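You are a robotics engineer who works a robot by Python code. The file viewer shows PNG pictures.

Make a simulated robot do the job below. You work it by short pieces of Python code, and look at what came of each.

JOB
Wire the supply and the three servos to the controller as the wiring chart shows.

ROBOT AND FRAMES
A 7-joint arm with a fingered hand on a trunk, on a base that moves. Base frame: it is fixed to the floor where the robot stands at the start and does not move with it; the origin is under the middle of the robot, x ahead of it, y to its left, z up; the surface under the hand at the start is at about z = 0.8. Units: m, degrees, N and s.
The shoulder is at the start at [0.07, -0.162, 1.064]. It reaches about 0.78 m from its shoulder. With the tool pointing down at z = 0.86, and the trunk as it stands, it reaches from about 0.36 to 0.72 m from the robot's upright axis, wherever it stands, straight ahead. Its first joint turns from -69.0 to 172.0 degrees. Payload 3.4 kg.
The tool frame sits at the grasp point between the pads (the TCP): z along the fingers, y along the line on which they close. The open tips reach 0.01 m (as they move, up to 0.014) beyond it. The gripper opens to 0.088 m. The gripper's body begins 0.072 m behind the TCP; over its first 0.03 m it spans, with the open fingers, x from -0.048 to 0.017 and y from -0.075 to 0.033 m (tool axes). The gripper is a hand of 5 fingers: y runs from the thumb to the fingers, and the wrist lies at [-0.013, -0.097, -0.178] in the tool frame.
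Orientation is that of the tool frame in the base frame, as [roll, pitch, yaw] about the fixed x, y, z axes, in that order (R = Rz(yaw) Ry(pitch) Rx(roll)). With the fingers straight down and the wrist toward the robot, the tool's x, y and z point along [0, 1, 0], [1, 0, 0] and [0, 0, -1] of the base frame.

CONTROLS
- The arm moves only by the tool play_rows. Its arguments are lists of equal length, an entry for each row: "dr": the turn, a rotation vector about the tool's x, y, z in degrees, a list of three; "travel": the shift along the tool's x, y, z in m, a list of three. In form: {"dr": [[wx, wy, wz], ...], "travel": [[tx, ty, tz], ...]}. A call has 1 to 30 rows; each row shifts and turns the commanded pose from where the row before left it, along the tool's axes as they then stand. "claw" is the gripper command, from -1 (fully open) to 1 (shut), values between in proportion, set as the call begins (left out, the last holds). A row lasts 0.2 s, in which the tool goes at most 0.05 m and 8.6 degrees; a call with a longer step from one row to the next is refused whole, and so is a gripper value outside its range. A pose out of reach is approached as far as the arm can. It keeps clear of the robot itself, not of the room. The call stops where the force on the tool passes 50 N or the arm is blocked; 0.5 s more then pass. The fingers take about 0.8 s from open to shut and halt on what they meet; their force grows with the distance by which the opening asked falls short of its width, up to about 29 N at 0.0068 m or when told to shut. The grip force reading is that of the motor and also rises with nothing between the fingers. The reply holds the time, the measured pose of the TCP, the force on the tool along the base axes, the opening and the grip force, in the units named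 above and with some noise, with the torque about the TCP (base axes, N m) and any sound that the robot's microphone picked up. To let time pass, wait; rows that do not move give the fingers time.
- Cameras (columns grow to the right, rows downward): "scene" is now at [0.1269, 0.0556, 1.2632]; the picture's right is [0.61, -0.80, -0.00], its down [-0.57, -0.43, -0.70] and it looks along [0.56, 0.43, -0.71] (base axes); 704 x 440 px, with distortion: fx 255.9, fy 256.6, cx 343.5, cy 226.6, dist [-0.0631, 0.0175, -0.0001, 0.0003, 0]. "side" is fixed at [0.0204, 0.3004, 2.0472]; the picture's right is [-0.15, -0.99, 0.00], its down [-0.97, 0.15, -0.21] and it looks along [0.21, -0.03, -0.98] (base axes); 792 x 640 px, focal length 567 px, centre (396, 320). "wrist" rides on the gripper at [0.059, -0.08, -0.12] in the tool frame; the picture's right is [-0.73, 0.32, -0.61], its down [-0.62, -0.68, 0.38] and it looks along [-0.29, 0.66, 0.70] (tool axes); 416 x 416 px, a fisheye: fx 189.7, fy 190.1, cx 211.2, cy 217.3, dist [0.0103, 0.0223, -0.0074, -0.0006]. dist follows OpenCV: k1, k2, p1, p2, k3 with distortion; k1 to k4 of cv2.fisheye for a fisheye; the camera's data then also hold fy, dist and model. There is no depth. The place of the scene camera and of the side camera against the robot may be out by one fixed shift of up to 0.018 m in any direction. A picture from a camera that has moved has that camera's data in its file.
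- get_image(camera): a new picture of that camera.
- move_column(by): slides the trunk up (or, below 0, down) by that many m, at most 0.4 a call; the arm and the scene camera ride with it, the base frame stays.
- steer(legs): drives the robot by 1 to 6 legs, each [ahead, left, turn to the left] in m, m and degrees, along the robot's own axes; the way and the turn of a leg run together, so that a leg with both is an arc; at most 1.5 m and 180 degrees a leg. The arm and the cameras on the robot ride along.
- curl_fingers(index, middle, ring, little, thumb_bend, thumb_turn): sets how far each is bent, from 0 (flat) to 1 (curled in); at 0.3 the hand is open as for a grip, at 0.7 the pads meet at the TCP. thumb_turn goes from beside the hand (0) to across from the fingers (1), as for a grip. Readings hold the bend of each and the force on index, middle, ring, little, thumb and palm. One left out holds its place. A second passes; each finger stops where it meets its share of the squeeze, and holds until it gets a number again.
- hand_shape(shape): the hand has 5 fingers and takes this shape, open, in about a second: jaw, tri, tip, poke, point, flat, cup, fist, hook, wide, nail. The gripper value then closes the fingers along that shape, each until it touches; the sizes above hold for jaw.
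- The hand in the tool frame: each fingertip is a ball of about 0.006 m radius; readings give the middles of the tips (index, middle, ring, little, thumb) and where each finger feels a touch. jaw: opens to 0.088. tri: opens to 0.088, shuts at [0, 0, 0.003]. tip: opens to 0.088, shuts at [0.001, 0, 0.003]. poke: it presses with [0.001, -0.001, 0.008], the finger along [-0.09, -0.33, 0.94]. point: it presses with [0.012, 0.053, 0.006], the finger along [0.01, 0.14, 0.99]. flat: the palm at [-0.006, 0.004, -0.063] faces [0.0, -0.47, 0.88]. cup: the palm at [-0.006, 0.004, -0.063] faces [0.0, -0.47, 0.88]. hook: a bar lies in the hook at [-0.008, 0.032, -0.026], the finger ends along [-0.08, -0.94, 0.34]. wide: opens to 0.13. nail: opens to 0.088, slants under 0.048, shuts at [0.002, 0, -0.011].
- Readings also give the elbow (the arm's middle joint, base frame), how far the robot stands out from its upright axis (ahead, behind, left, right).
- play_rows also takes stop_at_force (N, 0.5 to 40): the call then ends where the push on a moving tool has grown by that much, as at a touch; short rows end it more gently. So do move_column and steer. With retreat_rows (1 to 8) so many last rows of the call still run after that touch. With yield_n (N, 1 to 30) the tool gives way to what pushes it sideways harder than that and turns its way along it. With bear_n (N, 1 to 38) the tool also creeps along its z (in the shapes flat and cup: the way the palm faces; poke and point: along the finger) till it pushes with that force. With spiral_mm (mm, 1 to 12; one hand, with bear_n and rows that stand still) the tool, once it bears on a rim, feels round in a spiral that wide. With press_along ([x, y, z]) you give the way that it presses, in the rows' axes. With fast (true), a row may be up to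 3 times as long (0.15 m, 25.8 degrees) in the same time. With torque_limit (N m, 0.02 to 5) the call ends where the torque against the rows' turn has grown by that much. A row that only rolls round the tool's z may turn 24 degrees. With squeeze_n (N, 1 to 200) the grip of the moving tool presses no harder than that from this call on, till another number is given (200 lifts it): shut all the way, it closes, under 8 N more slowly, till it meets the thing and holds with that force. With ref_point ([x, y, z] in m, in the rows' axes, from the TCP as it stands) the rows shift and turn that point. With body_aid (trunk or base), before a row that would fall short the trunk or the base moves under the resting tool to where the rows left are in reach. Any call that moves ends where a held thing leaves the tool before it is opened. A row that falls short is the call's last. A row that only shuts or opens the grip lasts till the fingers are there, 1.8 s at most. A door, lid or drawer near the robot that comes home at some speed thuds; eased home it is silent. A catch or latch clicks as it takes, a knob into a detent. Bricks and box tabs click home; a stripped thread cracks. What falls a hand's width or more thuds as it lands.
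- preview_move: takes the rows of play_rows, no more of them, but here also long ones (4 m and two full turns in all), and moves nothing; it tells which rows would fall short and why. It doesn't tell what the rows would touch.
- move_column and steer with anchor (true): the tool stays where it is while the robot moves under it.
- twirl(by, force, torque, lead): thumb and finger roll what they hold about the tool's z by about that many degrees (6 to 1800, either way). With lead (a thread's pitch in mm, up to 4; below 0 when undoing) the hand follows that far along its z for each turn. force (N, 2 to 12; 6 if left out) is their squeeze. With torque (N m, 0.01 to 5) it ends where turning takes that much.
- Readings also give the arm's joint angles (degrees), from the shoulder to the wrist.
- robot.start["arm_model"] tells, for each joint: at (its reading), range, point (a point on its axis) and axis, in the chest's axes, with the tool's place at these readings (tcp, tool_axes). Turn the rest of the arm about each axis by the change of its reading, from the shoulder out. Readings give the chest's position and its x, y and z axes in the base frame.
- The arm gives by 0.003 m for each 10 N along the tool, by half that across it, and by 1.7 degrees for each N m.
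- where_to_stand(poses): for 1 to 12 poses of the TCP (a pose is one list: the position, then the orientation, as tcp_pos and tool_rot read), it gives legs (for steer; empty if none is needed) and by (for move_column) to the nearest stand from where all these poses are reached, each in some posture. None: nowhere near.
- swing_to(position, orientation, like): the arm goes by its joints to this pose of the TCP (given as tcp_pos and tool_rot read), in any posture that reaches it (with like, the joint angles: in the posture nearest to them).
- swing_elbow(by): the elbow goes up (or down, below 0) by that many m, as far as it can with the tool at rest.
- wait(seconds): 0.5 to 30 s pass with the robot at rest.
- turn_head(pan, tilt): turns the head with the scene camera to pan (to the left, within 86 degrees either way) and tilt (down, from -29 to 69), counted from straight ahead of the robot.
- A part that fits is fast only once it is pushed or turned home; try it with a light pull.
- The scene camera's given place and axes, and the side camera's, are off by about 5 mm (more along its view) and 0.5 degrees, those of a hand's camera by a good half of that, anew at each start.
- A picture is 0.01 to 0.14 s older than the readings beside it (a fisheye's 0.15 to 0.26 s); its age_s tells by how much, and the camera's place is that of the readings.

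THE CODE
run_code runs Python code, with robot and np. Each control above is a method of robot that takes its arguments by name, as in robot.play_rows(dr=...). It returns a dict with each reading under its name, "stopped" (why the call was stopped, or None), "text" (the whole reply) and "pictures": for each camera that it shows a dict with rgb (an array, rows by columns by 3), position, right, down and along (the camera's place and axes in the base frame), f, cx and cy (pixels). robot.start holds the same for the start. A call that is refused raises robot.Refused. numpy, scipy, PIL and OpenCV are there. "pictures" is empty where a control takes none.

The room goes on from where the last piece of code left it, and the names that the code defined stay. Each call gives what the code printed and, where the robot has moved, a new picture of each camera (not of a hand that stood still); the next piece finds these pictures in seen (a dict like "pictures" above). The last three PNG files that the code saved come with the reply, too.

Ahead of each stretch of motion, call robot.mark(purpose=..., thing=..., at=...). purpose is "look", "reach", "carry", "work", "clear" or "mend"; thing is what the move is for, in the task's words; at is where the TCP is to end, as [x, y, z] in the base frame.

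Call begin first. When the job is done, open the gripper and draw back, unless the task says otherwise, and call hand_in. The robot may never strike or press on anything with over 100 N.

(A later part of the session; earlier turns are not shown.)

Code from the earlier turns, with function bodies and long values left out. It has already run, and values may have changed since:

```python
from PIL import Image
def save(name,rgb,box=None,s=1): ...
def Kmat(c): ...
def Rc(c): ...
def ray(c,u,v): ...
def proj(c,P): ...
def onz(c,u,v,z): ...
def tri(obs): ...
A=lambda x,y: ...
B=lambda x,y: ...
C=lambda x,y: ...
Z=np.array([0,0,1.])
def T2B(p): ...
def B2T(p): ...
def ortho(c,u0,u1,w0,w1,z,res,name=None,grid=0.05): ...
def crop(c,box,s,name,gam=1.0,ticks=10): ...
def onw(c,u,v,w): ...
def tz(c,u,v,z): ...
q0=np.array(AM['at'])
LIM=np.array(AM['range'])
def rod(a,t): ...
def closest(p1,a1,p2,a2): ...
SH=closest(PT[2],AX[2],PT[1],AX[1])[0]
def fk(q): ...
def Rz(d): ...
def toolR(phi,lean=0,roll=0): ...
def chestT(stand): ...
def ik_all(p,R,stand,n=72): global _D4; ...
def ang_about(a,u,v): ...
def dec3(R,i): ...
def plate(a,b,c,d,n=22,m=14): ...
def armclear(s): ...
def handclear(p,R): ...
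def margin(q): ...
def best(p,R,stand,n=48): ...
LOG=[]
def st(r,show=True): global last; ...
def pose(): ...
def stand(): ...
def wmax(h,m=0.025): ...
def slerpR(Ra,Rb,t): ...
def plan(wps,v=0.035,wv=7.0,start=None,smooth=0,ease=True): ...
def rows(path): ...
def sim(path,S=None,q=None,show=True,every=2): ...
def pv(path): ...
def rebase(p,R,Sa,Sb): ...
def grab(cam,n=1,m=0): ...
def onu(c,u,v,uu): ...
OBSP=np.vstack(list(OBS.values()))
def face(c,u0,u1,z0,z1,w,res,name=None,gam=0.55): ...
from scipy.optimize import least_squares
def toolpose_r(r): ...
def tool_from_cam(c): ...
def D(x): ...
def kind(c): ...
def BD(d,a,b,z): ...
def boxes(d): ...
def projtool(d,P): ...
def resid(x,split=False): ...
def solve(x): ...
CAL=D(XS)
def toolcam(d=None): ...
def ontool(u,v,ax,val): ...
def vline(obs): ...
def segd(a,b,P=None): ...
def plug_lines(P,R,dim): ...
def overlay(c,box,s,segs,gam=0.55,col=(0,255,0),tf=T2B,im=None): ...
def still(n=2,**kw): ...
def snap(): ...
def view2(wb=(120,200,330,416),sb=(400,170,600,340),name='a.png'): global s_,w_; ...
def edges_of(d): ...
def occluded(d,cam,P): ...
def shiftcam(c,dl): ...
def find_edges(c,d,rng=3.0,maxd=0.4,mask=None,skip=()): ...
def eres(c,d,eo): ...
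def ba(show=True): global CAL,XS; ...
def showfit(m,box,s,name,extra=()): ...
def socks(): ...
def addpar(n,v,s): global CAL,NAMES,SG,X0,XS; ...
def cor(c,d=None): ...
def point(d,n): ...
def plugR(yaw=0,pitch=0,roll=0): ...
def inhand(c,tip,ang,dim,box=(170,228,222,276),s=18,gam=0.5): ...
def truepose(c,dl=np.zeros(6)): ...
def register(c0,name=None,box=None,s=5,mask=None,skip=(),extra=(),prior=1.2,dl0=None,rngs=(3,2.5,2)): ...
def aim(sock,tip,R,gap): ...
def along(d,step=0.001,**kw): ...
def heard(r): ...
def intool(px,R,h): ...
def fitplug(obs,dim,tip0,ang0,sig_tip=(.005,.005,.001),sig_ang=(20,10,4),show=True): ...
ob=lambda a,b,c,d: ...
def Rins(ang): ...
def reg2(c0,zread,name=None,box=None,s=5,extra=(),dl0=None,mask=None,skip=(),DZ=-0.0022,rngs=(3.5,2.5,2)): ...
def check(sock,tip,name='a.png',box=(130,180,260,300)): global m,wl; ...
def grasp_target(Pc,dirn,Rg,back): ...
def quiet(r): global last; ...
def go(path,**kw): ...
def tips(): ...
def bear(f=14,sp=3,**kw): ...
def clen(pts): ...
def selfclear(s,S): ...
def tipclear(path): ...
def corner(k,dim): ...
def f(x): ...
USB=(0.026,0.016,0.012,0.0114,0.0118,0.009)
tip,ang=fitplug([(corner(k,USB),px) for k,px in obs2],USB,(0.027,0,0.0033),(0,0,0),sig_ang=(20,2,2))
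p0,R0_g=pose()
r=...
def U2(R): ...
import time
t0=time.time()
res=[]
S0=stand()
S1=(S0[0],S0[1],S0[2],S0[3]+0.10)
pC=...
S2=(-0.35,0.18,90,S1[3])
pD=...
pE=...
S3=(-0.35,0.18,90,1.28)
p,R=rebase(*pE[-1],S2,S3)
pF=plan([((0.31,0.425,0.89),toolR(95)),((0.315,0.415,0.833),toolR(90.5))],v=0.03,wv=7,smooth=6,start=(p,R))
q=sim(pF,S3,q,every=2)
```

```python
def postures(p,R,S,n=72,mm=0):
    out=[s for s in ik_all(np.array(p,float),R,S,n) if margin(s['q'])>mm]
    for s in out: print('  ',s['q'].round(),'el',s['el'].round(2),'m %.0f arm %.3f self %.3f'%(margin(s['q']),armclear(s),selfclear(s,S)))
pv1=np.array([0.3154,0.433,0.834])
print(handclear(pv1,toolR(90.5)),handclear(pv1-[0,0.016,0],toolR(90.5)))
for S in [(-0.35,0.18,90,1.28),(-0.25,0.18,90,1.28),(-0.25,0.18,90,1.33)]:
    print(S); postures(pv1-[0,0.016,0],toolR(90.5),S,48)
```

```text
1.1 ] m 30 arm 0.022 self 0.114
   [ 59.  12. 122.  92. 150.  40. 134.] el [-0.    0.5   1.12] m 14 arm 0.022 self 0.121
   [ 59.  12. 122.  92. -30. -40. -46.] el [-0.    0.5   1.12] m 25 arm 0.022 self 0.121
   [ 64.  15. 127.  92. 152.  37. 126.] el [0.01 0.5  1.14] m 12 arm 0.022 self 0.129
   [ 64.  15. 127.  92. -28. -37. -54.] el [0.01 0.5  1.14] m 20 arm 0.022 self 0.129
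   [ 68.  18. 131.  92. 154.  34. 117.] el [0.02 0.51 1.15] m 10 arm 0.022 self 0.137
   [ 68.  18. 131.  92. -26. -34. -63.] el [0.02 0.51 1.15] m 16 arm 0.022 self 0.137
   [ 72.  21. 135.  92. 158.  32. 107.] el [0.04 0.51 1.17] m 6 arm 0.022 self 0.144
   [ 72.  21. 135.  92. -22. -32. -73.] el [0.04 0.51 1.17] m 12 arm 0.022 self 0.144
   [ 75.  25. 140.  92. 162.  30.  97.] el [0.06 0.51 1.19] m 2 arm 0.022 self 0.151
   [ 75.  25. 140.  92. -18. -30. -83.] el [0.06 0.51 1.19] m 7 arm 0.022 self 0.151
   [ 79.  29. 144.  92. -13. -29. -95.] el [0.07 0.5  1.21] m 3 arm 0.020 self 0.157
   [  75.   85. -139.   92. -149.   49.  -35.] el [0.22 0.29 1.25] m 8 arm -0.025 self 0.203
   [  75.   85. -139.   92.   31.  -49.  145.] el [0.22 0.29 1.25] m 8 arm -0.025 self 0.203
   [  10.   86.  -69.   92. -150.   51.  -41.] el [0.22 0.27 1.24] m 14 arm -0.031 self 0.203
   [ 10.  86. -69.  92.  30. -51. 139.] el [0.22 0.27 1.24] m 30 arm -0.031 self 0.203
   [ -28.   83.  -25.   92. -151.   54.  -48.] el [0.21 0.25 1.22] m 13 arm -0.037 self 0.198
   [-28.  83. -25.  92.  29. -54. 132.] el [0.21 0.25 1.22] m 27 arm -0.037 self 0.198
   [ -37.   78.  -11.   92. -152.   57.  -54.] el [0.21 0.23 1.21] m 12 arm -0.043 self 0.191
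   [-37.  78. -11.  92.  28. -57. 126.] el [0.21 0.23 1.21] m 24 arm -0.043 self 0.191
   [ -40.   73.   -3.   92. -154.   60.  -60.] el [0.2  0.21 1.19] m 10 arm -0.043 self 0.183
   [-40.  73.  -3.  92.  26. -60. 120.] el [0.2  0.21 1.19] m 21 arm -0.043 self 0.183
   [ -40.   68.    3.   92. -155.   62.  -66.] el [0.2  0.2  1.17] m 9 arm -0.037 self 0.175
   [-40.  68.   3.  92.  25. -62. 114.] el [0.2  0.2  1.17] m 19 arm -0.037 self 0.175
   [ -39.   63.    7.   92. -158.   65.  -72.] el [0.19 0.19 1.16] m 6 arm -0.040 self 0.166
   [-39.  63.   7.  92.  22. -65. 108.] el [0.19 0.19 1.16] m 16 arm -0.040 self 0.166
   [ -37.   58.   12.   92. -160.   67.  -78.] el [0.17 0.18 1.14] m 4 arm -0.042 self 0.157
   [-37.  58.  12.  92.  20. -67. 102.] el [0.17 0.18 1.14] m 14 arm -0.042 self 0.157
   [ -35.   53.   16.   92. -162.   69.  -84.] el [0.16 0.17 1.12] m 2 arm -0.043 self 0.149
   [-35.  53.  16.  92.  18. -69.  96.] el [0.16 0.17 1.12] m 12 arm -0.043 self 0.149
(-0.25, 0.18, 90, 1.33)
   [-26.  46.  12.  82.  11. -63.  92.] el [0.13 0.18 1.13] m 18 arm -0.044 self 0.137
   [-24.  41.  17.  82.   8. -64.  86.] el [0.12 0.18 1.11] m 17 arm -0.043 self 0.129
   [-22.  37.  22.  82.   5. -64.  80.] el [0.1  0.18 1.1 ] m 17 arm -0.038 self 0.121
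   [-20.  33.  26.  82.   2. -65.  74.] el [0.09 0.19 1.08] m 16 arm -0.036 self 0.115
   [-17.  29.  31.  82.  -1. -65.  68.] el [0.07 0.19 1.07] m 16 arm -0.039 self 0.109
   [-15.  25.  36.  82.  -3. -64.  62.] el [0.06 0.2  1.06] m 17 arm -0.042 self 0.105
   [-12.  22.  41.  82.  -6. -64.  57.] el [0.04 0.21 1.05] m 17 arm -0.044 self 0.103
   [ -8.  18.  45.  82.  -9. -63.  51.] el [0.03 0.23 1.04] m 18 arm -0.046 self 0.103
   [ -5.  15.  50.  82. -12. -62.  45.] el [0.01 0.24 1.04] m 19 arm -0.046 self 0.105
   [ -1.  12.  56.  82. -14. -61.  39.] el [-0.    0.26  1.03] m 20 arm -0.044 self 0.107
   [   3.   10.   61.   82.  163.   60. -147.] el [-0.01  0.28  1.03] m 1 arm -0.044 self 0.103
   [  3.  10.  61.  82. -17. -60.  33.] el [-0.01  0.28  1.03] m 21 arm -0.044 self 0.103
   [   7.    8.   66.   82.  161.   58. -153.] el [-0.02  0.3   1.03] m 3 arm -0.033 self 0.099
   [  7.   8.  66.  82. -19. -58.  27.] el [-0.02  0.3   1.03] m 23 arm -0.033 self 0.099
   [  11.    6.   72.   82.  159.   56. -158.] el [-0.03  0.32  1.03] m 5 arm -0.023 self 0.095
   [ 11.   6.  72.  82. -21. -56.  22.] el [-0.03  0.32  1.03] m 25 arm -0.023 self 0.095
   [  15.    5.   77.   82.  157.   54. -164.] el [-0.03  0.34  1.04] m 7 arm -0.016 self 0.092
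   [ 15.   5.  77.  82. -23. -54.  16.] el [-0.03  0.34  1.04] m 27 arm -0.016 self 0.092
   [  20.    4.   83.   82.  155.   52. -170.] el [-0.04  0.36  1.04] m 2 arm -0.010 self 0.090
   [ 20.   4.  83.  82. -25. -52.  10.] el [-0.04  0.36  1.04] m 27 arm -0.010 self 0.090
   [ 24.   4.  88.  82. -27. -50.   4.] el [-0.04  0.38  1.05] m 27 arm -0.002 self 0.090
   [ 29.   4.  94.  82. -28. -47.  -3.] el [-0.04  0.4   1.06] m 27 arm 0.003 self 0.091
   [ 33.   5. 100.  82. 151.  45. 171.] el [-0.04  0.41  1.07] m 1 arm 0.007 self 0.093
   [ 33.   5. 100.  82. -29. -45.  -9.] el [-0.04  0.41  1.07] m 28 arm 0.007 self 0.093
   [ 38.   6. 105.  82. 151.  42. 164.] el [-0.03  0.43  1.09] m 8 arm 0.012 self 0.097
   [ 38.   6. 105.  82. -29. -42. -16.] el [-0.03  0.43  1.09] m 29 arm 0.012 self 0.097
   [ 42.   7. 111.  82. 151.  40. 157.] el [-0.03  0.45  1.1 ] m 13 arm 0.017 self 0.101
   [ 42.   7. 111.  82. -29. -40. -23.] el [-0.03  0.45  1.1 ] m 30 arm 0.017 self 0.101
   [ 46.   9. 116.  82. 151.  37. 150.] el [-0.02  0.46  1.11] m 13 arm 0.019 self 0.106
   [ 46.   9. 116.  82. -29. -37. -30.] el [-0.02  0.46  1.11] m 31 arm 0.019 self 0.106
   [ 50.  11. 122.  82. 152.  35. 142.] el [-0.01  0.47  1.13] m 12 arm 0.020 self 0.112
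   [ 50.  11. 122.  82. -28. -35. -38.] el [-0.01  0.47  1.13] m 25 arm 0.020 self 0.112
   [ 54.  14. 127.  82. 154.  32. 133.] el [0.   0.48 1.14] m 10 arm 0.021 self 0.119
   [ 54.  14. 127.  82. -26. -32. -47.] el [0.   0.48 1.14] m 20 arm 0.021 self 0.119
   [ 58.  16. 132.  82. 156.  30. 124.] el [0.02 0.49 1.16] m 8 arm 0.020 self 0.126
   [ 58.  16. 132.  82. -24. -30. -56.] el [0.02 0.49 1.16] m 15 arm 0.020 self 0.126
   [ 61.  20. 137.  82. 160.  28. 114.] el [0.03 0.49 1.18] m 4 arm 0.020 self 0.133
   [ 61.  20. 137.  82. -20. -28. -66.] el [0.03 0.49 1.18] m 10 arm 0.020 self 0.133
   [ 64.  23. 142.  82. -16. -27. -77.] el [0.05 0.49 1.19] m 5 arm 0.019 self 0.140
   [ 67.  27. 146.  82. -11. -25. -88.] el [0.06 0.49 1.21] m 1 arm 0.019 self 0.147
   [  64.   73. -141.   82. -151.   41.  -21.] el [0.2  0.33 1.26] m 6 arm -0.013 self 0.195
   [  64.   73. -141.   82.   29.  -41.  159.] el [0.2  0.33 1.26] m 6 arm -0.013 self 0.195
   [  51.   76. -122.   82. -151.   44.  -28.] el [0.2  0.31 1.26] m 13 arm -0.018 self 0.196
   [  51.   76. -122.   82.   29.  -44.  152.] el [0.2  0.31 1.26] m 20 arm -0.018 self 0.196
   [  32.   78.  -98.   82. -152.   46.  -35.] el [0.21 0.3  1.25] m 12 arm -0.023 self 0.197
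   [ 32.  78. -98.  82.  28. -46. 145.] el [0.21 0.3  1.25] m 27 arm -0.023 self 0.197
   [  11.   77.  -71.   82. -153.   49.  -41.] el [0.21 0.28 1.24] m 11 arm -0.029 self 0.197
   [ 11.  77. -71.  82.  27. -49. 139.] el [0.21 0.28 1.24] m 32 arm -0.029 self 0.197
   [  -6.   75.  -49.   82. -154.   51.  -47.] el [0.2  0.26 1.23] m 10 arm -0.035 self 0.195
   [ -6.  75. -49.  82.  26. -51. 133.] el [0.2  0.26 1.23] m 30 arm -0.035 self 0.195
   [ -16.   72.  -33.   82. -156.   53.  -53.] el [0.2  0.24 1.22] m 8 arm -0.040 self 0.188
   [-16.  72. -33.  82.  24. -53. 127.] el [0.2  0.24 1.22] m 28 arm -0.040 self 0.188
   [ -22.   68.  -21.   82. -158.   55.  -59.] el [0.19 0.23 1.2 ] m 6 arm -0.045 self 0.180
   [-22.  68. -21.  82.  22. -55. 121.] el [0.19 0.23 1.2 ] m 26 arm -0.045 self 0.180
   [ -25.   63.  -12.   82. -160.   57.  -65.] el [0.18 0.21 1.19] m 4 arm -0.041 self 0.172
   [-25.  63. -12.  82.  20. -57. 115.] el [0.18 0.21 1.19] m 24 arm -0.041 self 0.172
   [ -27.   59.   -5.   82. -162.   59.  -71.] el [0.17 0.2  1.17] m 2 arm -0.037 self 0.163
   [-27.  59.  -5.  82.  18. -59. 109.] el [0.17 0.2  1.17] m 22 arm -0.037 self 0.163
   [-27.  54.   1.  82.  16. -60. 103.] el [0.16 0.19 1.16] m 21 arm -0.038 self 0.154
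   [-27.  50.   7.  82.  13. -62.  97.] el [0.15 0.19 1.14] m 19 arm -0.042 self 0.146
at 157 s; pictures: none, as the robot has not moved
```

```python
def fam(q): return ('L' if (q[2]>45 and q[1]<70) else 'T' if q[1]>90 and q[0]<20 else 'R' if q[2]<-45 else 'D')+('a' if q[5]<0 else 'b')
t0=time.time()
OB=OBSP.copy(); print(len(OB))
def scan(p,R,us,zs,w=0.18,h=90,n=48):
    bestf={}
    for u in us:
        for z in zs:
            S=(u,w,h,z)
            for s in ik_all(np.array(p,float),R,S,n):
                m_=margin(s['q'])
                if m_<3: continue
                c=min(armclear(s),selfclear(s,S)); sc=min(c/0.025,m_/15)+0.001*m_
                k=fam(s['q'])
                if k not in bestf or sc>bestf[k][0]: bestf[k]=(sc,u,z,s['q'].round().tolist(),s['el'].round(2).tolist(),round(c,3),round(m_))
    return bestf
for nm in ['k3','v1']:
    p=point(CAL,nm)+[0,-0.031,0.004]; print(nm,'hand %.3f'%handclear(p,toolR(90.5)))
    b=scan(p,toolR(90.5),np.arange(-0.5,0.0,0.06),[1.12,1.2,1.28,1.36,1.44])
    for k,v in sorted(b.items()): print('  ',k,'%.2f u %.2f z %.2f'%v[:3],*v[3:])
print(time.time()-t0)
print(q0); prev=None
for L in LOG:
    q=np.round(L['joint angles'])
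    if prev is None or abs(q-prev).max()>25: print(L['clock'],q,B2T(L['tcp_pos']).round(2)); prev=q
```

```text
1910
k3 hand 0.019
   Da 1.27 u -0.50 z 1.36 [4.0, 34.0, 44.0, 42.0, -6.0, -42.0, 48.0] [-0.15, 0.29, 1.12] 0.031 39
   Db 1.08 u -0.26 z 1.44 [-7.0, -4.0, 42.0, 77.0, 146.0, 48.0, -114.0] [-0.1, 0.23, 1.13] 0.027 18
   La 1.27 u -0.50 z 1.36 [11.0, 30.0, 61.0, 42.0, -17.0, -41.0, 35.0] [-0.16, 0.31, 1.11] 0.031 40
   Lb 1.27 u -0.50 z 1.20 [69.0, 27.0, 115.0, 82.0, 131.0, 42.0, 140.0] [-0.18, 0.49, 1.09] 0.031 32
   Ra 1.15 u -0.44 z 1.44 [29.0, 46.0, -128.0, 25.0, 65.0, -16.0, 137.0] [-0.07, 0.35, 1.23] 0.028 19
   Rb 1.15 u -0.44 z 1.44 [29.0, 46.0, -128.0, 25.0, -115.0, 16.0, -43.0] [-0.07, 0.35, 1.23] 0.028 19
   Ta 1.00 u -0.50 z 1.20 [-51.0, 111.0, -30.0, 82.0, 47.0, -22.0, 145.0] [-0.05, 0.34, 1.24] 0.025 15
   Tb 1.00 u -0.50 z 1.20 [-51.0, 111.0, -30.0, 82.0, -133.0, 22.0, -35.0] [-0.05, 0.34, 1.24] 0.025 15
v1 hand 0.027
   Da -0.86 u -0.26 z 1.20 [155.0, 75.0, 140.0, 103.0, 38.0, -45.0, 145.0] [0.2, 0.3, 1.25] -0.022 7
   Db -0.86 u -0.26 z 1.20 [155.0, 75.0, 140.0, 103.0, -142.0, 45.0, -35.0] [0.2, 0.3, 1.25] -0.022 7
   La 1.04 u -0.38 z 1.12 [84.0, 35.0, 109.0, 78.0, -66.0, -42.0, -38.0] [-0.02, 0.48, 1.09] 0.025 38
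   Lb 1.03 u -0.32 z 1.12 [84.0, 25.0, 109.0, 96.0, 124.0, 45.0, 133.0] [-0.01, 0.52, 1.09] 0.025 36
   Ra -0.23 u -0.20 z 1.36 [57.0, 67.0, -136.0, 84.0, 27.0, -48.0, 167.0] [0.24, 0.35, 1.27] -0.006 5
   Rb 0.43 u -0.02 z 1.44 [48.0, 38.0, -139.0, 84.0, -146.0, 64.0, 9.0] [0.32, 0.43, 1.26] 0.011 8
   Ta 0.48 u -0.32 z 1.12 [-58.0, 138.0, -53.0, 96.0, -29.0, -13.0, -112.0] [0.06, 0.44, 1.22] 0.012 8
   Tb 0.48 u -0.32 z 1.12 [-58.0, 138.0, -53.0, 96.0, 151.0, 13.0, 68.0] [0.06, 0.44, 1.22] 0.012 8
6.4953625202178955
[ 76.04  77.58 -56.03 120.    73.29 -81.03  40.51]
4.3 [ 77.  78. -57. 120.  74. -81.  40.] [0.5  0.23 1.23]
8.0 [ 64. 108. -76. 126. 111. -45. -37.] [0.45 0.09 1.12]
13.9 [ 44.  83. -98. 109. 122. -17. -93.] [0.29 0.47 0.89]
22.1 [  63.   46. -110.   47.   87.  -73.  154.] [0.45 0.6  0.84]
29.6 [  86.   84. -118.  119.   31.  -74.  155.] [0.43 0.59 1.  ]
50.9 [  47.   75. -118.   91.   26.  -51.  157.] [0.05 0.42 0.83]
111.7 [  56.   71. -126.  119.   25.  -81.  172.] [-0.07  0.4   0.88]
141.6 [ 55.  92. -94. 119.  28. -31.  66.] [-0.08  0.55  1.  ]
152.0 [  40.   -7. -124.   91.   75.  -60.  -76.] [-0.61  0.21  0.83]
at 157 s; pictures: none, as the robot has not moved
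```

```python
def bestL(p,R,S,fams=('La','Da'),n=48):
    b=None
    for s in ik_all(np.array(p,float),R,S,n):
        m_=margin(s['q'])
        if m_<0 or fam(s['q']) not in fams: continue
        c=min(armclear(s),selfclear(s,S)); sc=min(c/0.02,m_/15,1.2)+0.002*m_
        if b is None or sc>b[0]: b=(sc,c,m_,s['q'],s['el'])
    return b
T_={nm:(point(CAL,nm)+[0,-0.031,0.004],toolR(90.5)) for nm in ['k2','k3','k5','v1','v2','v3']}
T_['y150']=((0.12,0.57,0.81),toolR(150)); T_['g180']=((0.12,0.56,0.81),toolR(180)); T_['r1']=((0.212,0.636,0.81),toolR(161)); T_['r2']=((0.198,0.59,0.81),toolR(161)); T_['g1']=((-0.356,0.598,0.81),toolR(179))
print('            '+' '.join('%7s'%k for k in T_))
for z in (1.14,1.22,1.30):
    for u in (-0.5,-0.42,-0.35,-0.28,-0.2,-0.12):
        S=(u,0.18,90,z); row=[]
        for k,(p,R) in T_.items():
            b=bestL(p,R,S); row.append('      -' if b is None else '%3.0f/%3.0f'%(b[1]*1000,b[2]))
        print('%.2f %5.2f  '%(z,u)+' '.join(row))
print([round(handclear(np.array(p),R),3) for p,R in T_.values()])
```

```text
k2      k3      k5      v1      v2      v3    y150    g180      r1      r2      g1
1.14 -0.50   29/ 29  25/ 32  20/ 37       -       -       -  35/ 53  30/ 13       -       -       -
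1.14 -0.42   46/ 27  31/ 32  20/ 36  25/ 36       -       -  57/ 22  57/ 14  57/ 25  57/ 22       -
1.14 -0.35   47/ 14  31/ 20  20/ 32  25/ 36  24/ 33       -  96/ 21  73/ 15  99/ 25  98/ 21       -
1.14 -0.28   47/  3  31/  8  20/ 20  25/ 34  30/ 35   9/ 16  96/ 18  77/ 12 103/ 21 106/ 18       -
1.14 -0.20        -       -  20/  6  25/ 22  30/ 34  25/ 29  79/  9  79/  8 101/ 20 102/ 15       -
1.14 -0.12        -       -       -  25/  8  26/ 23  29/ 26       -  68/  3  60/ 11  60/ 11       -
1.22 -0.50   47/ 34  31/ 34  17/ 38       -       -       -  43/ 52  37/ 23       -       - -39/  5
1.22 -0.42   47/ 30  31/ 31  20/ 34   5/ 38       -       -  96/ 22  71/ 11       -  73/ 24 -40/  6
1.22 -0.35   47/ 21  31/ 26  20/ 31  25/ 35   0/ 12       -  96/ 19  75/ 10 113/ 25  94/ 21 -39/  6
1.22 -0.28   47/ 11  31/ 16  20/ 25  25/ 33  30/ 36 -11/  0  96/ 17  77/  8 130/ 23 103/ 17 -39/  4
1.22 -0.20        -  31/  5  20/ 15  25/ 26  30/ 33  33/ 29  96/  8  80/  5 118/ 21 107/ 16 -50/  2
1.22 -0.12        -       -  20/  2  25/ 16  30/ 26  24/ 33 -28/  1  78/  2 103/ 11 103/ 10       -
1.30 -0.50   47/ 37  31/ 40   3/ 20       -       -       -       -       -       -       -  -7/ 22
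1.30 -0.42   47/ 29  31/ 33  18/ 35       -       -       -  25/ 52  26/ 26       -       - -21/ 15
1.30 -0.35   47/ 19  31/ 24  20/ 32  14/ 19       -       -  96/ 24  71/ 12       -  25/ 29 -25/ 16
1.30 -0.28   47/ 10  31/ 14  20/ 23  24/ 27  16/ 13       -  96/ 17  75/  9 108/ 30  91/ 22 -23/ 11
1.30 -0.20   47/  1  31/  4  20/ 14  25/ 24  27/ 35  20/ 18  92/  9  76/  9 108/ 22  97/ 20  -7/  3
1.30 -0.12   -8/  0  -9/  1  20/  1  25/ 14  30/ 24  27/ 36 -24/ 19  74/  4  95/ 12  97/ 10       -
[np.float64(0.044), np.float64(0.019), np.float64(0.016), np.float64(0.027), np.float64(0.031), np.float64(0.032), np.float64(0.098), np.float64(0.084), np.float64(0.069), np.float64(0.111), np.float64(0.012)]
at 157 s; pictures: none, as the robot has not moved
```

```python
t0=time.time(); res=[]
S=(-0.33,0.18,90,1.30)
for phi in range(-30,100,15):
    for lean in (0,-20,-40,-60):
      for roll in (-60,-40,-20,0,20):
        R=toolR(phi,lean,roll); u2=U2(R)
        if not 140<u2<200: continue
        p=np.array([0.10,0.585,1.20])+0.03*np.array([R[0,0],R[1,0],0])
        sols=[s for s in ik_all(p,R,S,36) if fam(s['q'])[0] in 'LD' and s['q'][1]<70 and s['q'][2]>0]
        if not sols: continue
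        s=max(sols,key=lambda s:min(margin(s['q']),armclear(s)*600))
        if margin(s['q'])>8 and armclear(s)>0.015: res.append((phi,lean,roll,round(u2),round(margin(s['q'])),round(armclear(s),3),s['q'].round().tolist(),s['el'].round(2).tolist(),s['wr'].round(2).tolist()))
for x in res: print(*x)
print(time.time()-t0)
```

```text
-30 -20 20 164 9 0.055 [135.0, 9.0, 138.0, 83.0, 4.0, 72.0, -3.0] [-0.1, 0.48, 1.5] [0.08, 0.63, 1.39]
-15 -20 20 179 15 0.063 [132.0, 3.0, 131.0, 87.0, 12.0, 66.0, -23.0] [-0.13, 0.49, 1.49] [0.07, 0.63, 1.39]
-15 -40 20 174 16 0.04 [124.0, -7.0, 128.0, 90.0, 8.0, 62.0, -6.0] [-0.19, 0.52, 1.46] [0.01, 0.65, 1.35]
0 -20 20 194 20 0.073 [128.0, -3.0, 123.0, 92.0, 22.0, 60.0, -45.0] [-0.16, 0.5, 1.48] [0.06, 0.62, 1.39]
0 -40 20 189 12 0.064 [126.0, -11.0, 128.0, 99.0, 8.0, 48.0, -18.0] [-0.21, 0.51, 1.47] [-0.0, 0.63, 1.35]
15 -20 0 195 14 0.023 [122.0, -3.0, 127.0, 82.0, 4.0, 67.0, -48.0] [-0.17, 0.52, 1.45] [0.03, 0.67, 1.36]
15 -40 0 195 11 0.038 [122.0, -12.0, 131.0, 95.0, -8.0, 52.0, -23.0] [-0.21, 0.52, 1.45] [-0.02, 0.65, 1.33]
30 -60 -60 192 14 0.047 [29.0, -8.0, 24.0, 99.0, 61.0, 67.0, -90.0] [-0.2, 0.42, 1.04] [-0.1, 0.63, 1.16]
30 -60 -40 199 10 0.055 [36.0, -13.0, 29.0, 102.0, 67.0, 69.0, -84.0] [-0.23, 0.45, 1.07] [-0.1, 0.63, 1.2]
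45 -40 -60 195 11 0.052 [31.0, -7.0, 22.0, 100.0, 67.0, 70.0, -104.0] [-0.2, 0.43, 1.05] [-0.1, 0.64, 1.18]
60 -20 -60 196 11 0.044 [37.0, -12.0, 30.0, 99.0, 64.0, 66.0, -113.0] [-0.22, 0.45, 1.07] [-0.09, 0.65, 1.2]
75 0 -60 195 11 0.036 [39.0, -12.0, 30.0, 97.0, 64.0, 68.0, -124.0] [-0.22, 0.46, 1.08] [-0.09, 0.65, 1.21]
2.0628480911254883
at 157 s; pictures: none, as the robot has not moved
```

```python
t0=time.time(); res={}
for zS in (1.35,1.447):
  S=(-0.33,0.18,90,zS)
  for phi in range(-30,130,15):
    for lean in (20,0,-20,-40,-60):
      for roll in (-80,-60,-40,-20,0,20):
        R=toolR(phi,lean,roll); u2=U2(R)
        if not 140<u2<250: continue
        p=np.array([0.09,0.565,1.20])+0.03*np.array([R[0,0],R[1,0],0])
        sols=[s for s in ik_all(p,R,S,24) if s['q'][1]<70 and s['q'][2]>15 and s['q'][5]<0 and margin(s['q'])>5]
        for s in sols:
            sc=min(margin(s['q']),armclear(s)*500); k=(zS,int(u2//15*15))
            if k not in res or sc>res[k][0]: res[k]=(round(sc),phi,lean,roll,round(u2),s['q'].round().tolist(),s['el'].round(2).tolist(),s['wr'].round(2).tolist())
for k in sorted(res): print(k,*res[k])
print(time.time()-t0)
for phi in (135,160,180,200):
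    print(phi)
    for s in ik_all(np.array([0.12,0.555,0.81]),toolR(phi),(-0.33,0.18,90,1.22),24):
        if margin(s['q'])>0 and s['q'][2]>45 and s['q'][1]<70: print('  ',s['q'].round(),s['el'].round(2),'%.3f'%armclear(s))
```

```text
(1.35, 150) 10 -30 -20 20 164 [123.0, 0.0, 125.0, 92.0, -154.0, -65.0, 161.0] [-0.15, 0.52, 1.5] [0.07, 0.61, 1.39]
(1.35, 165) 16 -15 -20 20 179 [115.0, -7.0, 114.0, 96.0, -140.0, -64.0, 136.0] [-0.18, 0.54, 1.47] [0.06, 0.61, 1.39]
(1.35, 180) 14 0 -20 20 194 [116.0, -9.0, 114.0, 100.0, -138.0, -57.0, 120.0] [-0.19, 0.53, 1.47] [0.05, 0.6, 1.39]
(1.35, 195) 14 90 -20 -80 209 [2.0, -2.0, 17.0, 115.0, -107.0, -47.0, 82.0] [-0.17, 0.29, 1.04] [-0.1, 0.52, 1.13]
(1.35, 210) 20 120 0 -80 220 [-4.0, -3.0, 21.0, 122.0, -99.0, -34.0, 80.0] [-0.17, 0.26, 1.04] [-0.08, 0.48, 1.14]
(1.35, 225) 22 75 -60 -80 230 [-13.0, 7.0, 18.0, 122.0, -102.0, -36.0, 106.0] [-0.12, 0.21, 1.05] [-0.06, 0.46, 1.12]
(1.35, 240) 20 45 0 20 245 [116.0, -3.0, 112.0, 94.0, -132.0, -61.0, 61.0] [-0.16, 0.53, 1.48] [0.08, 0.6, 1.4]
(1.447, 150) 19 -30 -20 20 164 [104.0, -2.0, 121.0, 91.0, -133.0, -62.0, 152.0] [-0.16, 0.55, 1.51] [0.07, 0.61, 1.39]
(1.447, 165) 19 -15 -20 20 179 [105.0, -4.0, 121.0, 95.0, -132.0, -55.0, 137.0] [-0.17, 0.55, 1.51] [0.06, 0.61, 1.39]
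(1.447, 180) 18 -15 0 20 185 [114.0, 11.0, 129.0, 89.0, -139.0, -60.0, 125.0] [-0.09, 0.53, 1.55] [0.11, 0.59, 1.4]
(1.447, 195) 18 0 0 20 200 [114.0, 10.0, 129.0, 90.0, -141.0, -56.0, 112.0] [-0.1, 0.53, 1.55] [0.11, 0.6, 1.4]
(1.447, 210) 26 105 -20 -80 224 [-11.0, 3.0, 16.0, 104.0, -119.0, -46.0, 115.0] [-0.15, 0.22, 1.14] [-0.08, 0.47, 1.13]
(1.447, 225) 27 75 -60 -60 237 [-13.0, 4.0, 15.0, 111.0, -100.0, -45.0, 123.0] [-0.14, 0.21, 1.14] [-0.08, 0.46, 1.16]
(1.447, 240) 32 105 -40 -80 242 [-20.0, 12.0, 15.0, 107.0, -123.0, -40.0, 140.0] [-0.1, 0.17, 1.16] [-0.04, 0.43, 1.13]
7.26774787902832
135
   [ 13.  -1.  54. 104.  -4. -74. -12.] [-0.15  0.34  0.92] -0.050
   [ 23.  -6.  65. 104.  -8. -73. -26.] [-0.18  0.38  0.94] -0.033
   [ 33. -10.  77. 104. -12. -71. -39.] [-0.2   0.42  0.96] 0.007
   [ 44. -11.  90. 104. -16. -67. -52.] [-0.2   0.46  1.  ] 0.048
   [ 55. -10. 102. 104. 161.  64. 115.] [-0.2   0.5   1.04] 0.088
   [ 55. -10. 102. 104. -19. -64. -65.] [-0.2   0.5   1.04] 0.088
   [ 65.  -7. 114. 104. 160.  59. 102.] [-0.18  0.53  1.08] 0.099
   [ 65.  -7. 114. 104. -20. -59. -78.] [-0.18  0.53  1.08] 0.099
   [ 75.  -1. 125. 104. 159.  55.  88.] [-0.15  0.54  1.12] 0.099
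   [ 75.  -1. 125. 104. -21. -55. -92.] [-0.15  0.54  1.12] 0.099
   [ 83.   6. 135. 104. 160.  51.  73.] [-0.12  0.55  1.16] 0.099
   [  83.    6.  135.  104.  -20.  -51. -107.] [-0.12  0.55  1.16] 0.099
   [ 90.  14. 144. 104. 162.  46.  57.] [-0.08  0.55  1.2 ] 0.099
   [  90.   14.  144.  104.  -18.  -46. -123.] [-0.08  0.55  1.2 ] 0.099
160
   [   6.    9.   50.  100. -160.   78.  151.] [-0.1   0.3   0.92] -0.050
   [  6.   9.  50. 100.  20. -78. -29.] [-0.1   0.3   0.92] -0.050
   [ 55.  -2. 104. 100. -16. -81. -90.] [-0.16  0.5   1.04] 0.078
   [ 65.   1. 115. 100. 158.  77.  78.] [-0.14  0.52  1.08] 0.078
   [  65.    1.  115.  100.  -22.  -77. -102.] [-0.14  0.52  1.08] 0.078
   [ 74.   6. 125. 100. 153.  72.  67.] [-0.11  0.54  1.12] 0.078
   [  74.    6.  125.  100.  -27.  -72. -113.] [-0.11  0.54  1.12] 0.078
   [ 83.  13. 135. 100. 148.  65.  55.] [-0.08  0.54  1.16] 0.077
   [  83.   13.  135.  100.  -32.  -65. -125.] [-0.08  0.54  1.16] 0.077
   [ 90.  21. 143. 100. 145.  59.  44.] [-0.04  0.53  1.2 ] 0.075
   [  90.   21.  143.  100.  -35.  -59. -136.] [-0.04  0.53  1.2 ] 0.075
180
   [ 74.  13. 125.  93. 143.  80.  53.] [-0.08  0.53  1.12] 0.075
   [  74.   13.  125.   93.  -37.  -80. -127.] [-0.08  0.53  1.12] 0.075
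   [ 82.  19. 134.  93. 135.  73.  44.] [-0.05  0.53  1.16] 0.073
   [  82.   19.  134.   93.  -45.  -73. -136.] [-0.05  0.53  1.16] 0.073
   [ 90.  27. 143.  93. 129.  64.  35.] [-0.02  0.52  1.2 ] 0.068
   [  90.   27.  143.   93.  -51.  -64. -145.] [-0.02  0.52  1.2 ] 0.068
200
   [ 82.  24. 135.  84. 121.  77.  34.] [-0.03  0.52  1.16] 0.078
   [  82.   24.  135.   84.  -59.  -77. -146.] [-0.03  0.52  1.16] 0.078
   [ 89.  31. 143.  84. 112.  68.  29.] [0.   0.5  1.19] 0.074
   [  89.   31.  143.   84.  -68.  -68. -151.] [0.   0.5  1.19] 0.074
at 157 s; pictures: none, as the robot has not moved
```

```python
cands=[]
for k,v in list(globals().items()):
    if isinstance(v,dict) and 'rgb' in v and 'position' in v and k not in('c','t','cY','_'):
        try:
            c=cor(v); cam=B2T(c['position']); P=point(CAL,'k2'); d=cam-P; D_=np.linalg.norm(d); fac=-d[1]/D_
            px=proj(c,T2B(P)[None])[0]
            if fac>0.1 and 0<px[0]<v['rgb'].shape[1] and 0<px[1]<v['rgb'].shape[0]: cands.append((round(fac*v['f']/D_/1000,2),k,round(D_,2),round(fac,2),px.round()))
        except Exception as e: pass
cands.sort(key=lambda x:-x[0]); print(*cands[:14],sep='\n')
ims=[face(cor(globals()[c[1]]),0.02,0.26,0.805,0.865,0.4505,0.00016) for c in cands[:4]]
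Image.fromarray(np.vstack(ims)).save('a.png')
```

```text
(np.float64(0.27), 'sc0', np.float64(0.54), np.float64(0.57), array([401., 271.]))
(np.float64(0.17), 'wr4', np.float64(0.29), np.float64(0.26), array([188., 152.]))
(np.float64(0.14), 'sc1', np.float64(0.76), np.float64(0.41), array([385., 324.]))
(np.float64(0.09), 'sd', np.float64(1.3), np.float64(0.21), array([434., 244.]))
(np.float64(0.09), 'sd0', np.float64(1.3), np.float64(0.21), array([434., 244.]))
(np.float64(0.09), 'sd2', np.float64(1.3), np.float64(0.21), array([434., 244.]))
(np.float64(0.09), 'sd_', np.float64(1.3), np.float64(0.21), array([434., 244.]))
(np.float64(0.09), 'cs', np.float64(1.3), np.float64(0.2), array([429., 246.]))
(np.float64(0.09), 'sdA', np.float64(1.3), np.float64(0.21), array([434., 244.]))
(np.float64(0.08), 'sc3', np.float64(0.69), np.float64(0.22), array([385., 277.]))
(np.float64(0.08), 'sc4', np.float64(0.69), np.float64(0.22), array([385., 277.]))
(np.float64(0.08), 'sc5', np.float64(0.69), np.float64(0.22), array([386., 277.]))
(np.float64(0.06), 'sc8', np.float64(0.8), np.float64(0.19), array([379., 285.]))
(np.float64(0.05), 's_', np.float64(0.9), np.float64(0.17), array([543., 280.]))
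at 157 s; pictures: a.png
```

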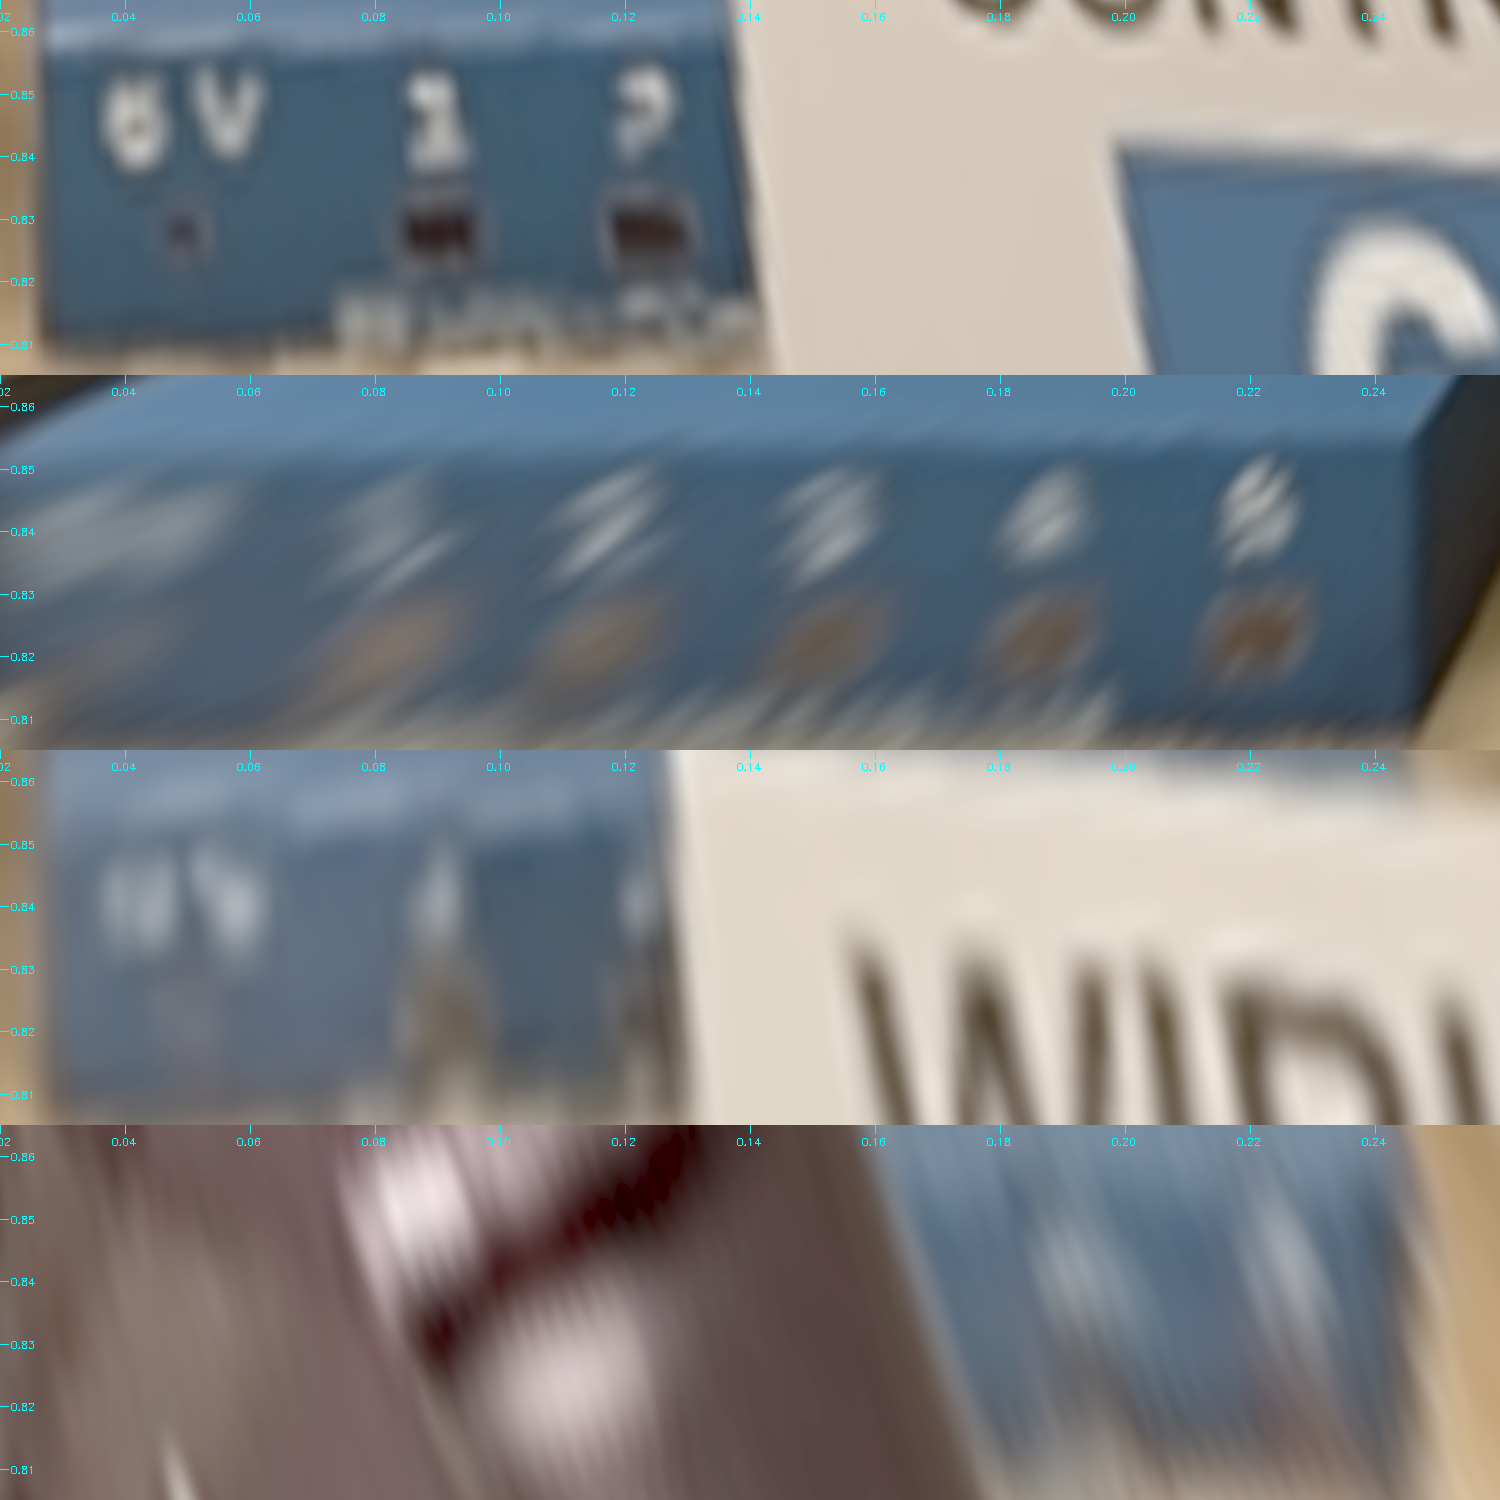

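```python
from scipy.spatial import cKDTree
KD=cKDTree(OBSP)
print(OBSP.min(0),OBSP.max(0)); card=OBSP[(OBSP[:,0]<-0.43)&(OBSP[:,1]>0.5)]; print(card[np.argmax(card[:,2])],len(card))
BOXS=[((-0.06,-0.09,-0.08),(0.10,0.09,0.09)),((-0.18,-0.13,-1),(-0.06,0.13,0.15)),((-0.05,-0.06,0.09),(0.17,0.06,0.3))]
def dself(P,cp,cR):
    P=(P-cp)@cR
    return np.min([np.linalg.norm(np.maximum(np.maximum(np.array(lo)-P,P-np.array(hi)),0),axis=1) for lo,hi in BOXS],0)
def droom(P): return np.minimum(np.minimum(KD.query(P)[0],0.737-P[:,1]),np.minimum(P[:,0]+0.85,0.615-P[:,0]))
def state(q,S):
    cp,cR=chestT(S); f=fk(q); return dict(p=cp+cR@f['p'],R=cR@f['R'],el=cp+cR@f['el'],wr=cp+cR@f['wr'],sh=cp+cR@SH,cp=cp,cR=cR)
HP=np.array([(-.013,-.097,-.178),(-.013,-.055,-.122),(.059,-.085,-.125),(-.013,-.04,-.1),(-.013,0,-.05),(0.01,0,0)]); HR=np.array([.045,.045,.025,.036,.036,.02])
def clears(s,hang=0.37):
    t=np.linspace(0,1,5)[:,None]; UA=s['sh']+(s['el']-s['sh'])*(0.4+0.6*t); FA=s['el']+(s['wr']-s['el'])*t; H=s['p']+HP@s['R'].T
    P=np.vstack([UA,FA,H]); rad=np.r_[[0.055]*5,[0.047]*5,HR]
    room=(droom(P)-rad).min(); slf=(dself(P[2:],s['cp'],s['cR'])-rad[2:]).min()
    e=s['p']-0.035*s['R'][:,0]; L=e-Z*hang*np.linspace(0.05,1,10)[:,None]; L=L[L[:,2]>0.85]
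    lr=droom(L).min() if len(L) else 1; la=(np.linalg.norm(L[:,None]-P[None,:12],axis=2)-rad[:12]).min() if len(L) else 1
    return room,slf,lr,la,e
def showj(Qs,S,k=6):
    for a,b in zip(Qs[:-1],Qs[1:]):
        for t in np.arange(1,k+1)/k:
            q=a+(b-a)*t; s=state(q,S); c=clears(s)
            print(q.round(),'p',s['p'].round(2),'el',s['el'].round(2),'xz %.2f U2 %3.0f'%(s['R'][2,0],U2(s['R'])),'room %.3f self %.3f lead %.3f %.3f'%c[:4])
        print()
def optj(Q0,QL,init,S,src=(-0.612,0.26),k=7):
    def f(x):
        Qs=[Q0]+list(x.reshape(-1,7))+[QL]; r=[]
        for a,b in zip(Qs[:-1],Qs[1:]):
            r+=list((b-a)/200); pa,pb=state(a,S)['p'],state(b,S)['p']
            for t in np.arange(1,k+1)/k:
                q=a+(b-a)*t; s=state(q,S); room,slf,lr,la,e=clears(s); d=(pb-pa)/np.linalg.norm(pb-pa)
                dev=np.linalg.norm(np.cross(s['p']-pa,d)); air=np.clip((e[2]-1.17)/0.1,0,1); off=np.hypot(e[0]-src[0],e[1]-src[1])
                r+=[max(0,0.05-room)*30,max(0,0.05-slf)*30,max(0,0.09-lr)*15,max(0,0.04-la)*20,max(0,dev-0.14)*20,max(0,min(pa[2],pb[2])-0.02-s['p'][2])*30,(1-air)*max(0,off-0.11)*8,max(0,-s['R'][2,0]-0.3)*2]
            r+=list(np.maximum(0,14-np.minimum(b-LIM[:,0],LIM[:,1]-b))/10)
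        return np.array(r)
    s=least_squares(f,np.ravel(init),x_scale=20,diff_step=None,max_nfev=60); print('cost %.2f'%s.cost)
    return [Q0]+list(s.x.reshape(-1,7))+[QL]
S1=(*stand()[:3],stand()[3]+0.10); Q0=np.array(last['joint angles'],float)
t0=time.time()
QLb=np.array([115,-7,114,96,40,64,-44.])
QsR=optj(Q0,QLb,[[60,10,-90,125,70,-60,-20],[50,20,10,125,40,-20,-30]],S1); showj(QsR,S1); print(time.time()-t0)
```

```text
[-0.846  0.178  0.802] [0.522 0.658 1.067]
[-0.846  0.658  1.067] 294
cost 0.93
[  39.   -2. -113.   94.   91.  -52.  -80.] p [-0.67  0.2   1.  ] el [-0.39  0.42  1.2 ] xz -0.08 U2 146 room 0.122 self 0.074 lead 0.149 0.104
[ 37.   5. -95. 101. 103. -50. -81.] p [-0.71  0.25  1.09] el [-0.35  0.42  1.2 ] xz -0.12 U2 111 room 0.114 self 0.098 lead 0.112 0.100
[ 34.  13. -78. 108. 115. -48. -81.] p [-0.71  0.32  1.19] el [-0.31  0.41  1.2 ] xz -0.14 U2  79 room 0.115 self 0.111 lead 0.115 0.096
[ 32.  20. -60. 116. 126. -46. -82.] p [-0.67  0.4   1.28] el [-0.27  0.41  1.2 ] xz -0.17 U2  52 room 0.121 self 0.126 lead 0.124 0.092
[ 30.  27. -43. 123. 138. -45. -83.] p [-0.61  0.45  1.37] el [-0.23  0.39  1.21] xz -0.22 U2  30 room 0.140 self 0.141 lead 0.119 0.088
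[ 27.  35. -26. 131. 150. -43. -83.] p [-0.53  0.47  1.45] el [-0.18  0.38  1.23] xz -0.30 U2  12 room 0.169 self 0.132 lead 0.148 0.083

[ 25.  27. -17. 131. 146. -31. -85.] p [-0.51  0.52  1.5 ] el [-0.22  0.38  1.21] xz -0.26 U2 340 room 0.134 self 0.143 lead 0.127 0.071
[ 23.  19.  -9. 131. 142. -19. -86.] p [-0.47  0.57  1.53] el [-0.25  0.38  1.19] xz -0.11 U2 311 room 0.101 self 0.129 lead 0.118 0.055
[ 20.  12.  -0. 130. 138.  -8. -87.] p [-0.4   0.61  1.55] el [-0.29  0.37  1.17] xz 0.13 U2 288 room 0.075 self 0.115 lead 0.101 0.048
[ 18.   4.   8. 130. 134.   4. -89.] p [-0.31  0.64  1.53] el [-0.33  0.36  1.16] xz 0.41 U2 271 room 0.059 self 0.102 lead 0.080 0.059
[ 16.  -4.  16. 130. 130.  16. -90.] p [-0.22  0.65  1.48] el [-0.36  0.35  1.16] xz 0.68 U2 259 room 0.049 self 0.090 lead 0.082 0.077
[ 14. -12.  25. 130. 126.  28. -92.] p [-0.15  0.63  1.4 ] el [-0.4   0.33  1.16] xz 0.85 U2 249 room 0.048 self 0.078 lead 0.110 0.090

[ 30. -11.  40. 125. 112.  34. -84.] p [-0.04  0.58  1.42] el [-0.39  0.41  1.19] xz 0.94 U2 226 room 0.111 self 0.085 lead 0.159 0.091
[ 47. -10.  55. 119.  98.  40. -76.] p [0.03 0.52 1.41] el [-0.38  0.47  1.25] xz 1.00 U2 208 room 0.168 self 0.100 lead 0.173 0.095
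[ 64.  -9.  69. 113.  83.  46. -68.] p [0.06 0.47 1.37] el [-0.37  0.52  1.32] xz 0.95 U2 193 room 0.163 self 0.121 lead 0.129 0.100
[ 81.  -9.  84. 107.  69.  52. -60.] p [0.04 0.46 1.31] el [-0.37  0.54  1.4 ] xz 0.78 U2 183 room 0.140 self 0.133 lead 0.138 0.105
[ 98.  -8.  99. 102.  54.  58. -52.] p [-0.    0.49  1.29] el [-0.37  0.54  1.49] xz 0.55 U2 178 room 0.130 self 0.103 lead 0.182 0.108
[115.  -7. 114.  96.  40.  64. -44.] p [-0.06  0.54  1.3 ] el [-0.36  0.52  1.57] xz 0.32 U2 180 room 0.095 self 0.080 lead 0.181 0.109

14.65430474281311
at 157 s; pictures: none, as the robot has not moved
```

```python
t0=time.time(); res={}
S=(S1[0],S1[1],90.1,1.32); Tl=np.array([0.09,0.57])
for phi in range(-75,100,15):
    for lean in (0,-20,-40,-60,-75):
      for roll in (-60,-40,-20,0,20,40,60):
        R=toolR(phi,lean,roll); u2=U2(R)
        if not 135<u2<215: continue
        p=np.r_[Tl,1.21]+0.03*np.array([R[0,0],R[1,0],0])
        sols=[s for s in ik_all(p,R,S,24) if s['q'][1]<70 and s['q'][2]>30 and s['q'][5]>0 and margin(s['q'])>5]
        for s in sols:
            sc=min(margin(s['q']),armclear(s)*500); k=int(u2//10*10)
            if k not in res or sc>res[k][0]: res[k]=(round(sc),phi,lean,roll,round(u2),s['q'].round().tolist(),s['el'].round(2).tolist(),s['wr'].round(2).tolist(),round(R[2,0],2))
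for k in sorted(res): print(k,*res[k])
print(time.time()-t0)
```

```text
130 10 -75 -40 60 135 [114.0, 20.0, 126.0, 54.0, 8.0, 71.0, 59.0] [-0.22, 0.5, 1.42] [-0.01, 0.65, 1.36] 0.32
140 28 -75 -20 60 149 [114.0, 11.0, 110.0, 76.0, 41.0, 53.0, 20.0] [-0.26, 0.51, 1.43] [-0.02, 0.59, 1.38] 0.17
150 24 -60 -40 60 150 [111.0, 11.0, 113.0, 70.0, 28.0, 57.0, 33.0] [-0.26, 0.52, 1.42] [-0.03, 0.62, 1.36] 0.32
160 33 -60 -20 60 164 [116.0, 10.0, 109.0, 83.0, 52.0, 47.0, -5.0] [-0.27, 0.51, 1.44] [-0.02, 0.56, 1.38] 0.17
170 34 -45 -20 60 179 [117.0, 11.0, 107.0, 88.0, 65.0, 45.0, -32.0] [-0.26, 0.5, 1.45] [-0.01, 0.53, 1.38] 0.17
180 33 -60 0 60 180 [128.0, 18.0, 114.0, 88.0, 62.0, 42.0, -36.0] [-0.23, 0.47, 1.49] [0.01, 0.5, 1.38] -0.0
190 35 0 -40 40 199 [116.0, 12.0, 109.0, 83.0, 52.0, 41.0, -55.0] [-0.26, 0.51, 1.44] [-0.01, 0.55, 1.37] 0.49
200 35 15 -40 20 204 [113.0, 12.0, 111.0, 77.0, 32.0, 41.0, -58.0] [-0.26, 0.51, 1.43] [-0.02, 0.58, 1.36] 0.6
210 36 15 -40 40 214 [117.0, 13.0, 107.0, 87.0, 67.0, 40.0, -84.0] [-0.25, 0.5, 1.45] [-0.0, 0.52, 1.37] 0.49
2.7790846824645996
at 157 s; pictures: none, as the robot has not moved
```

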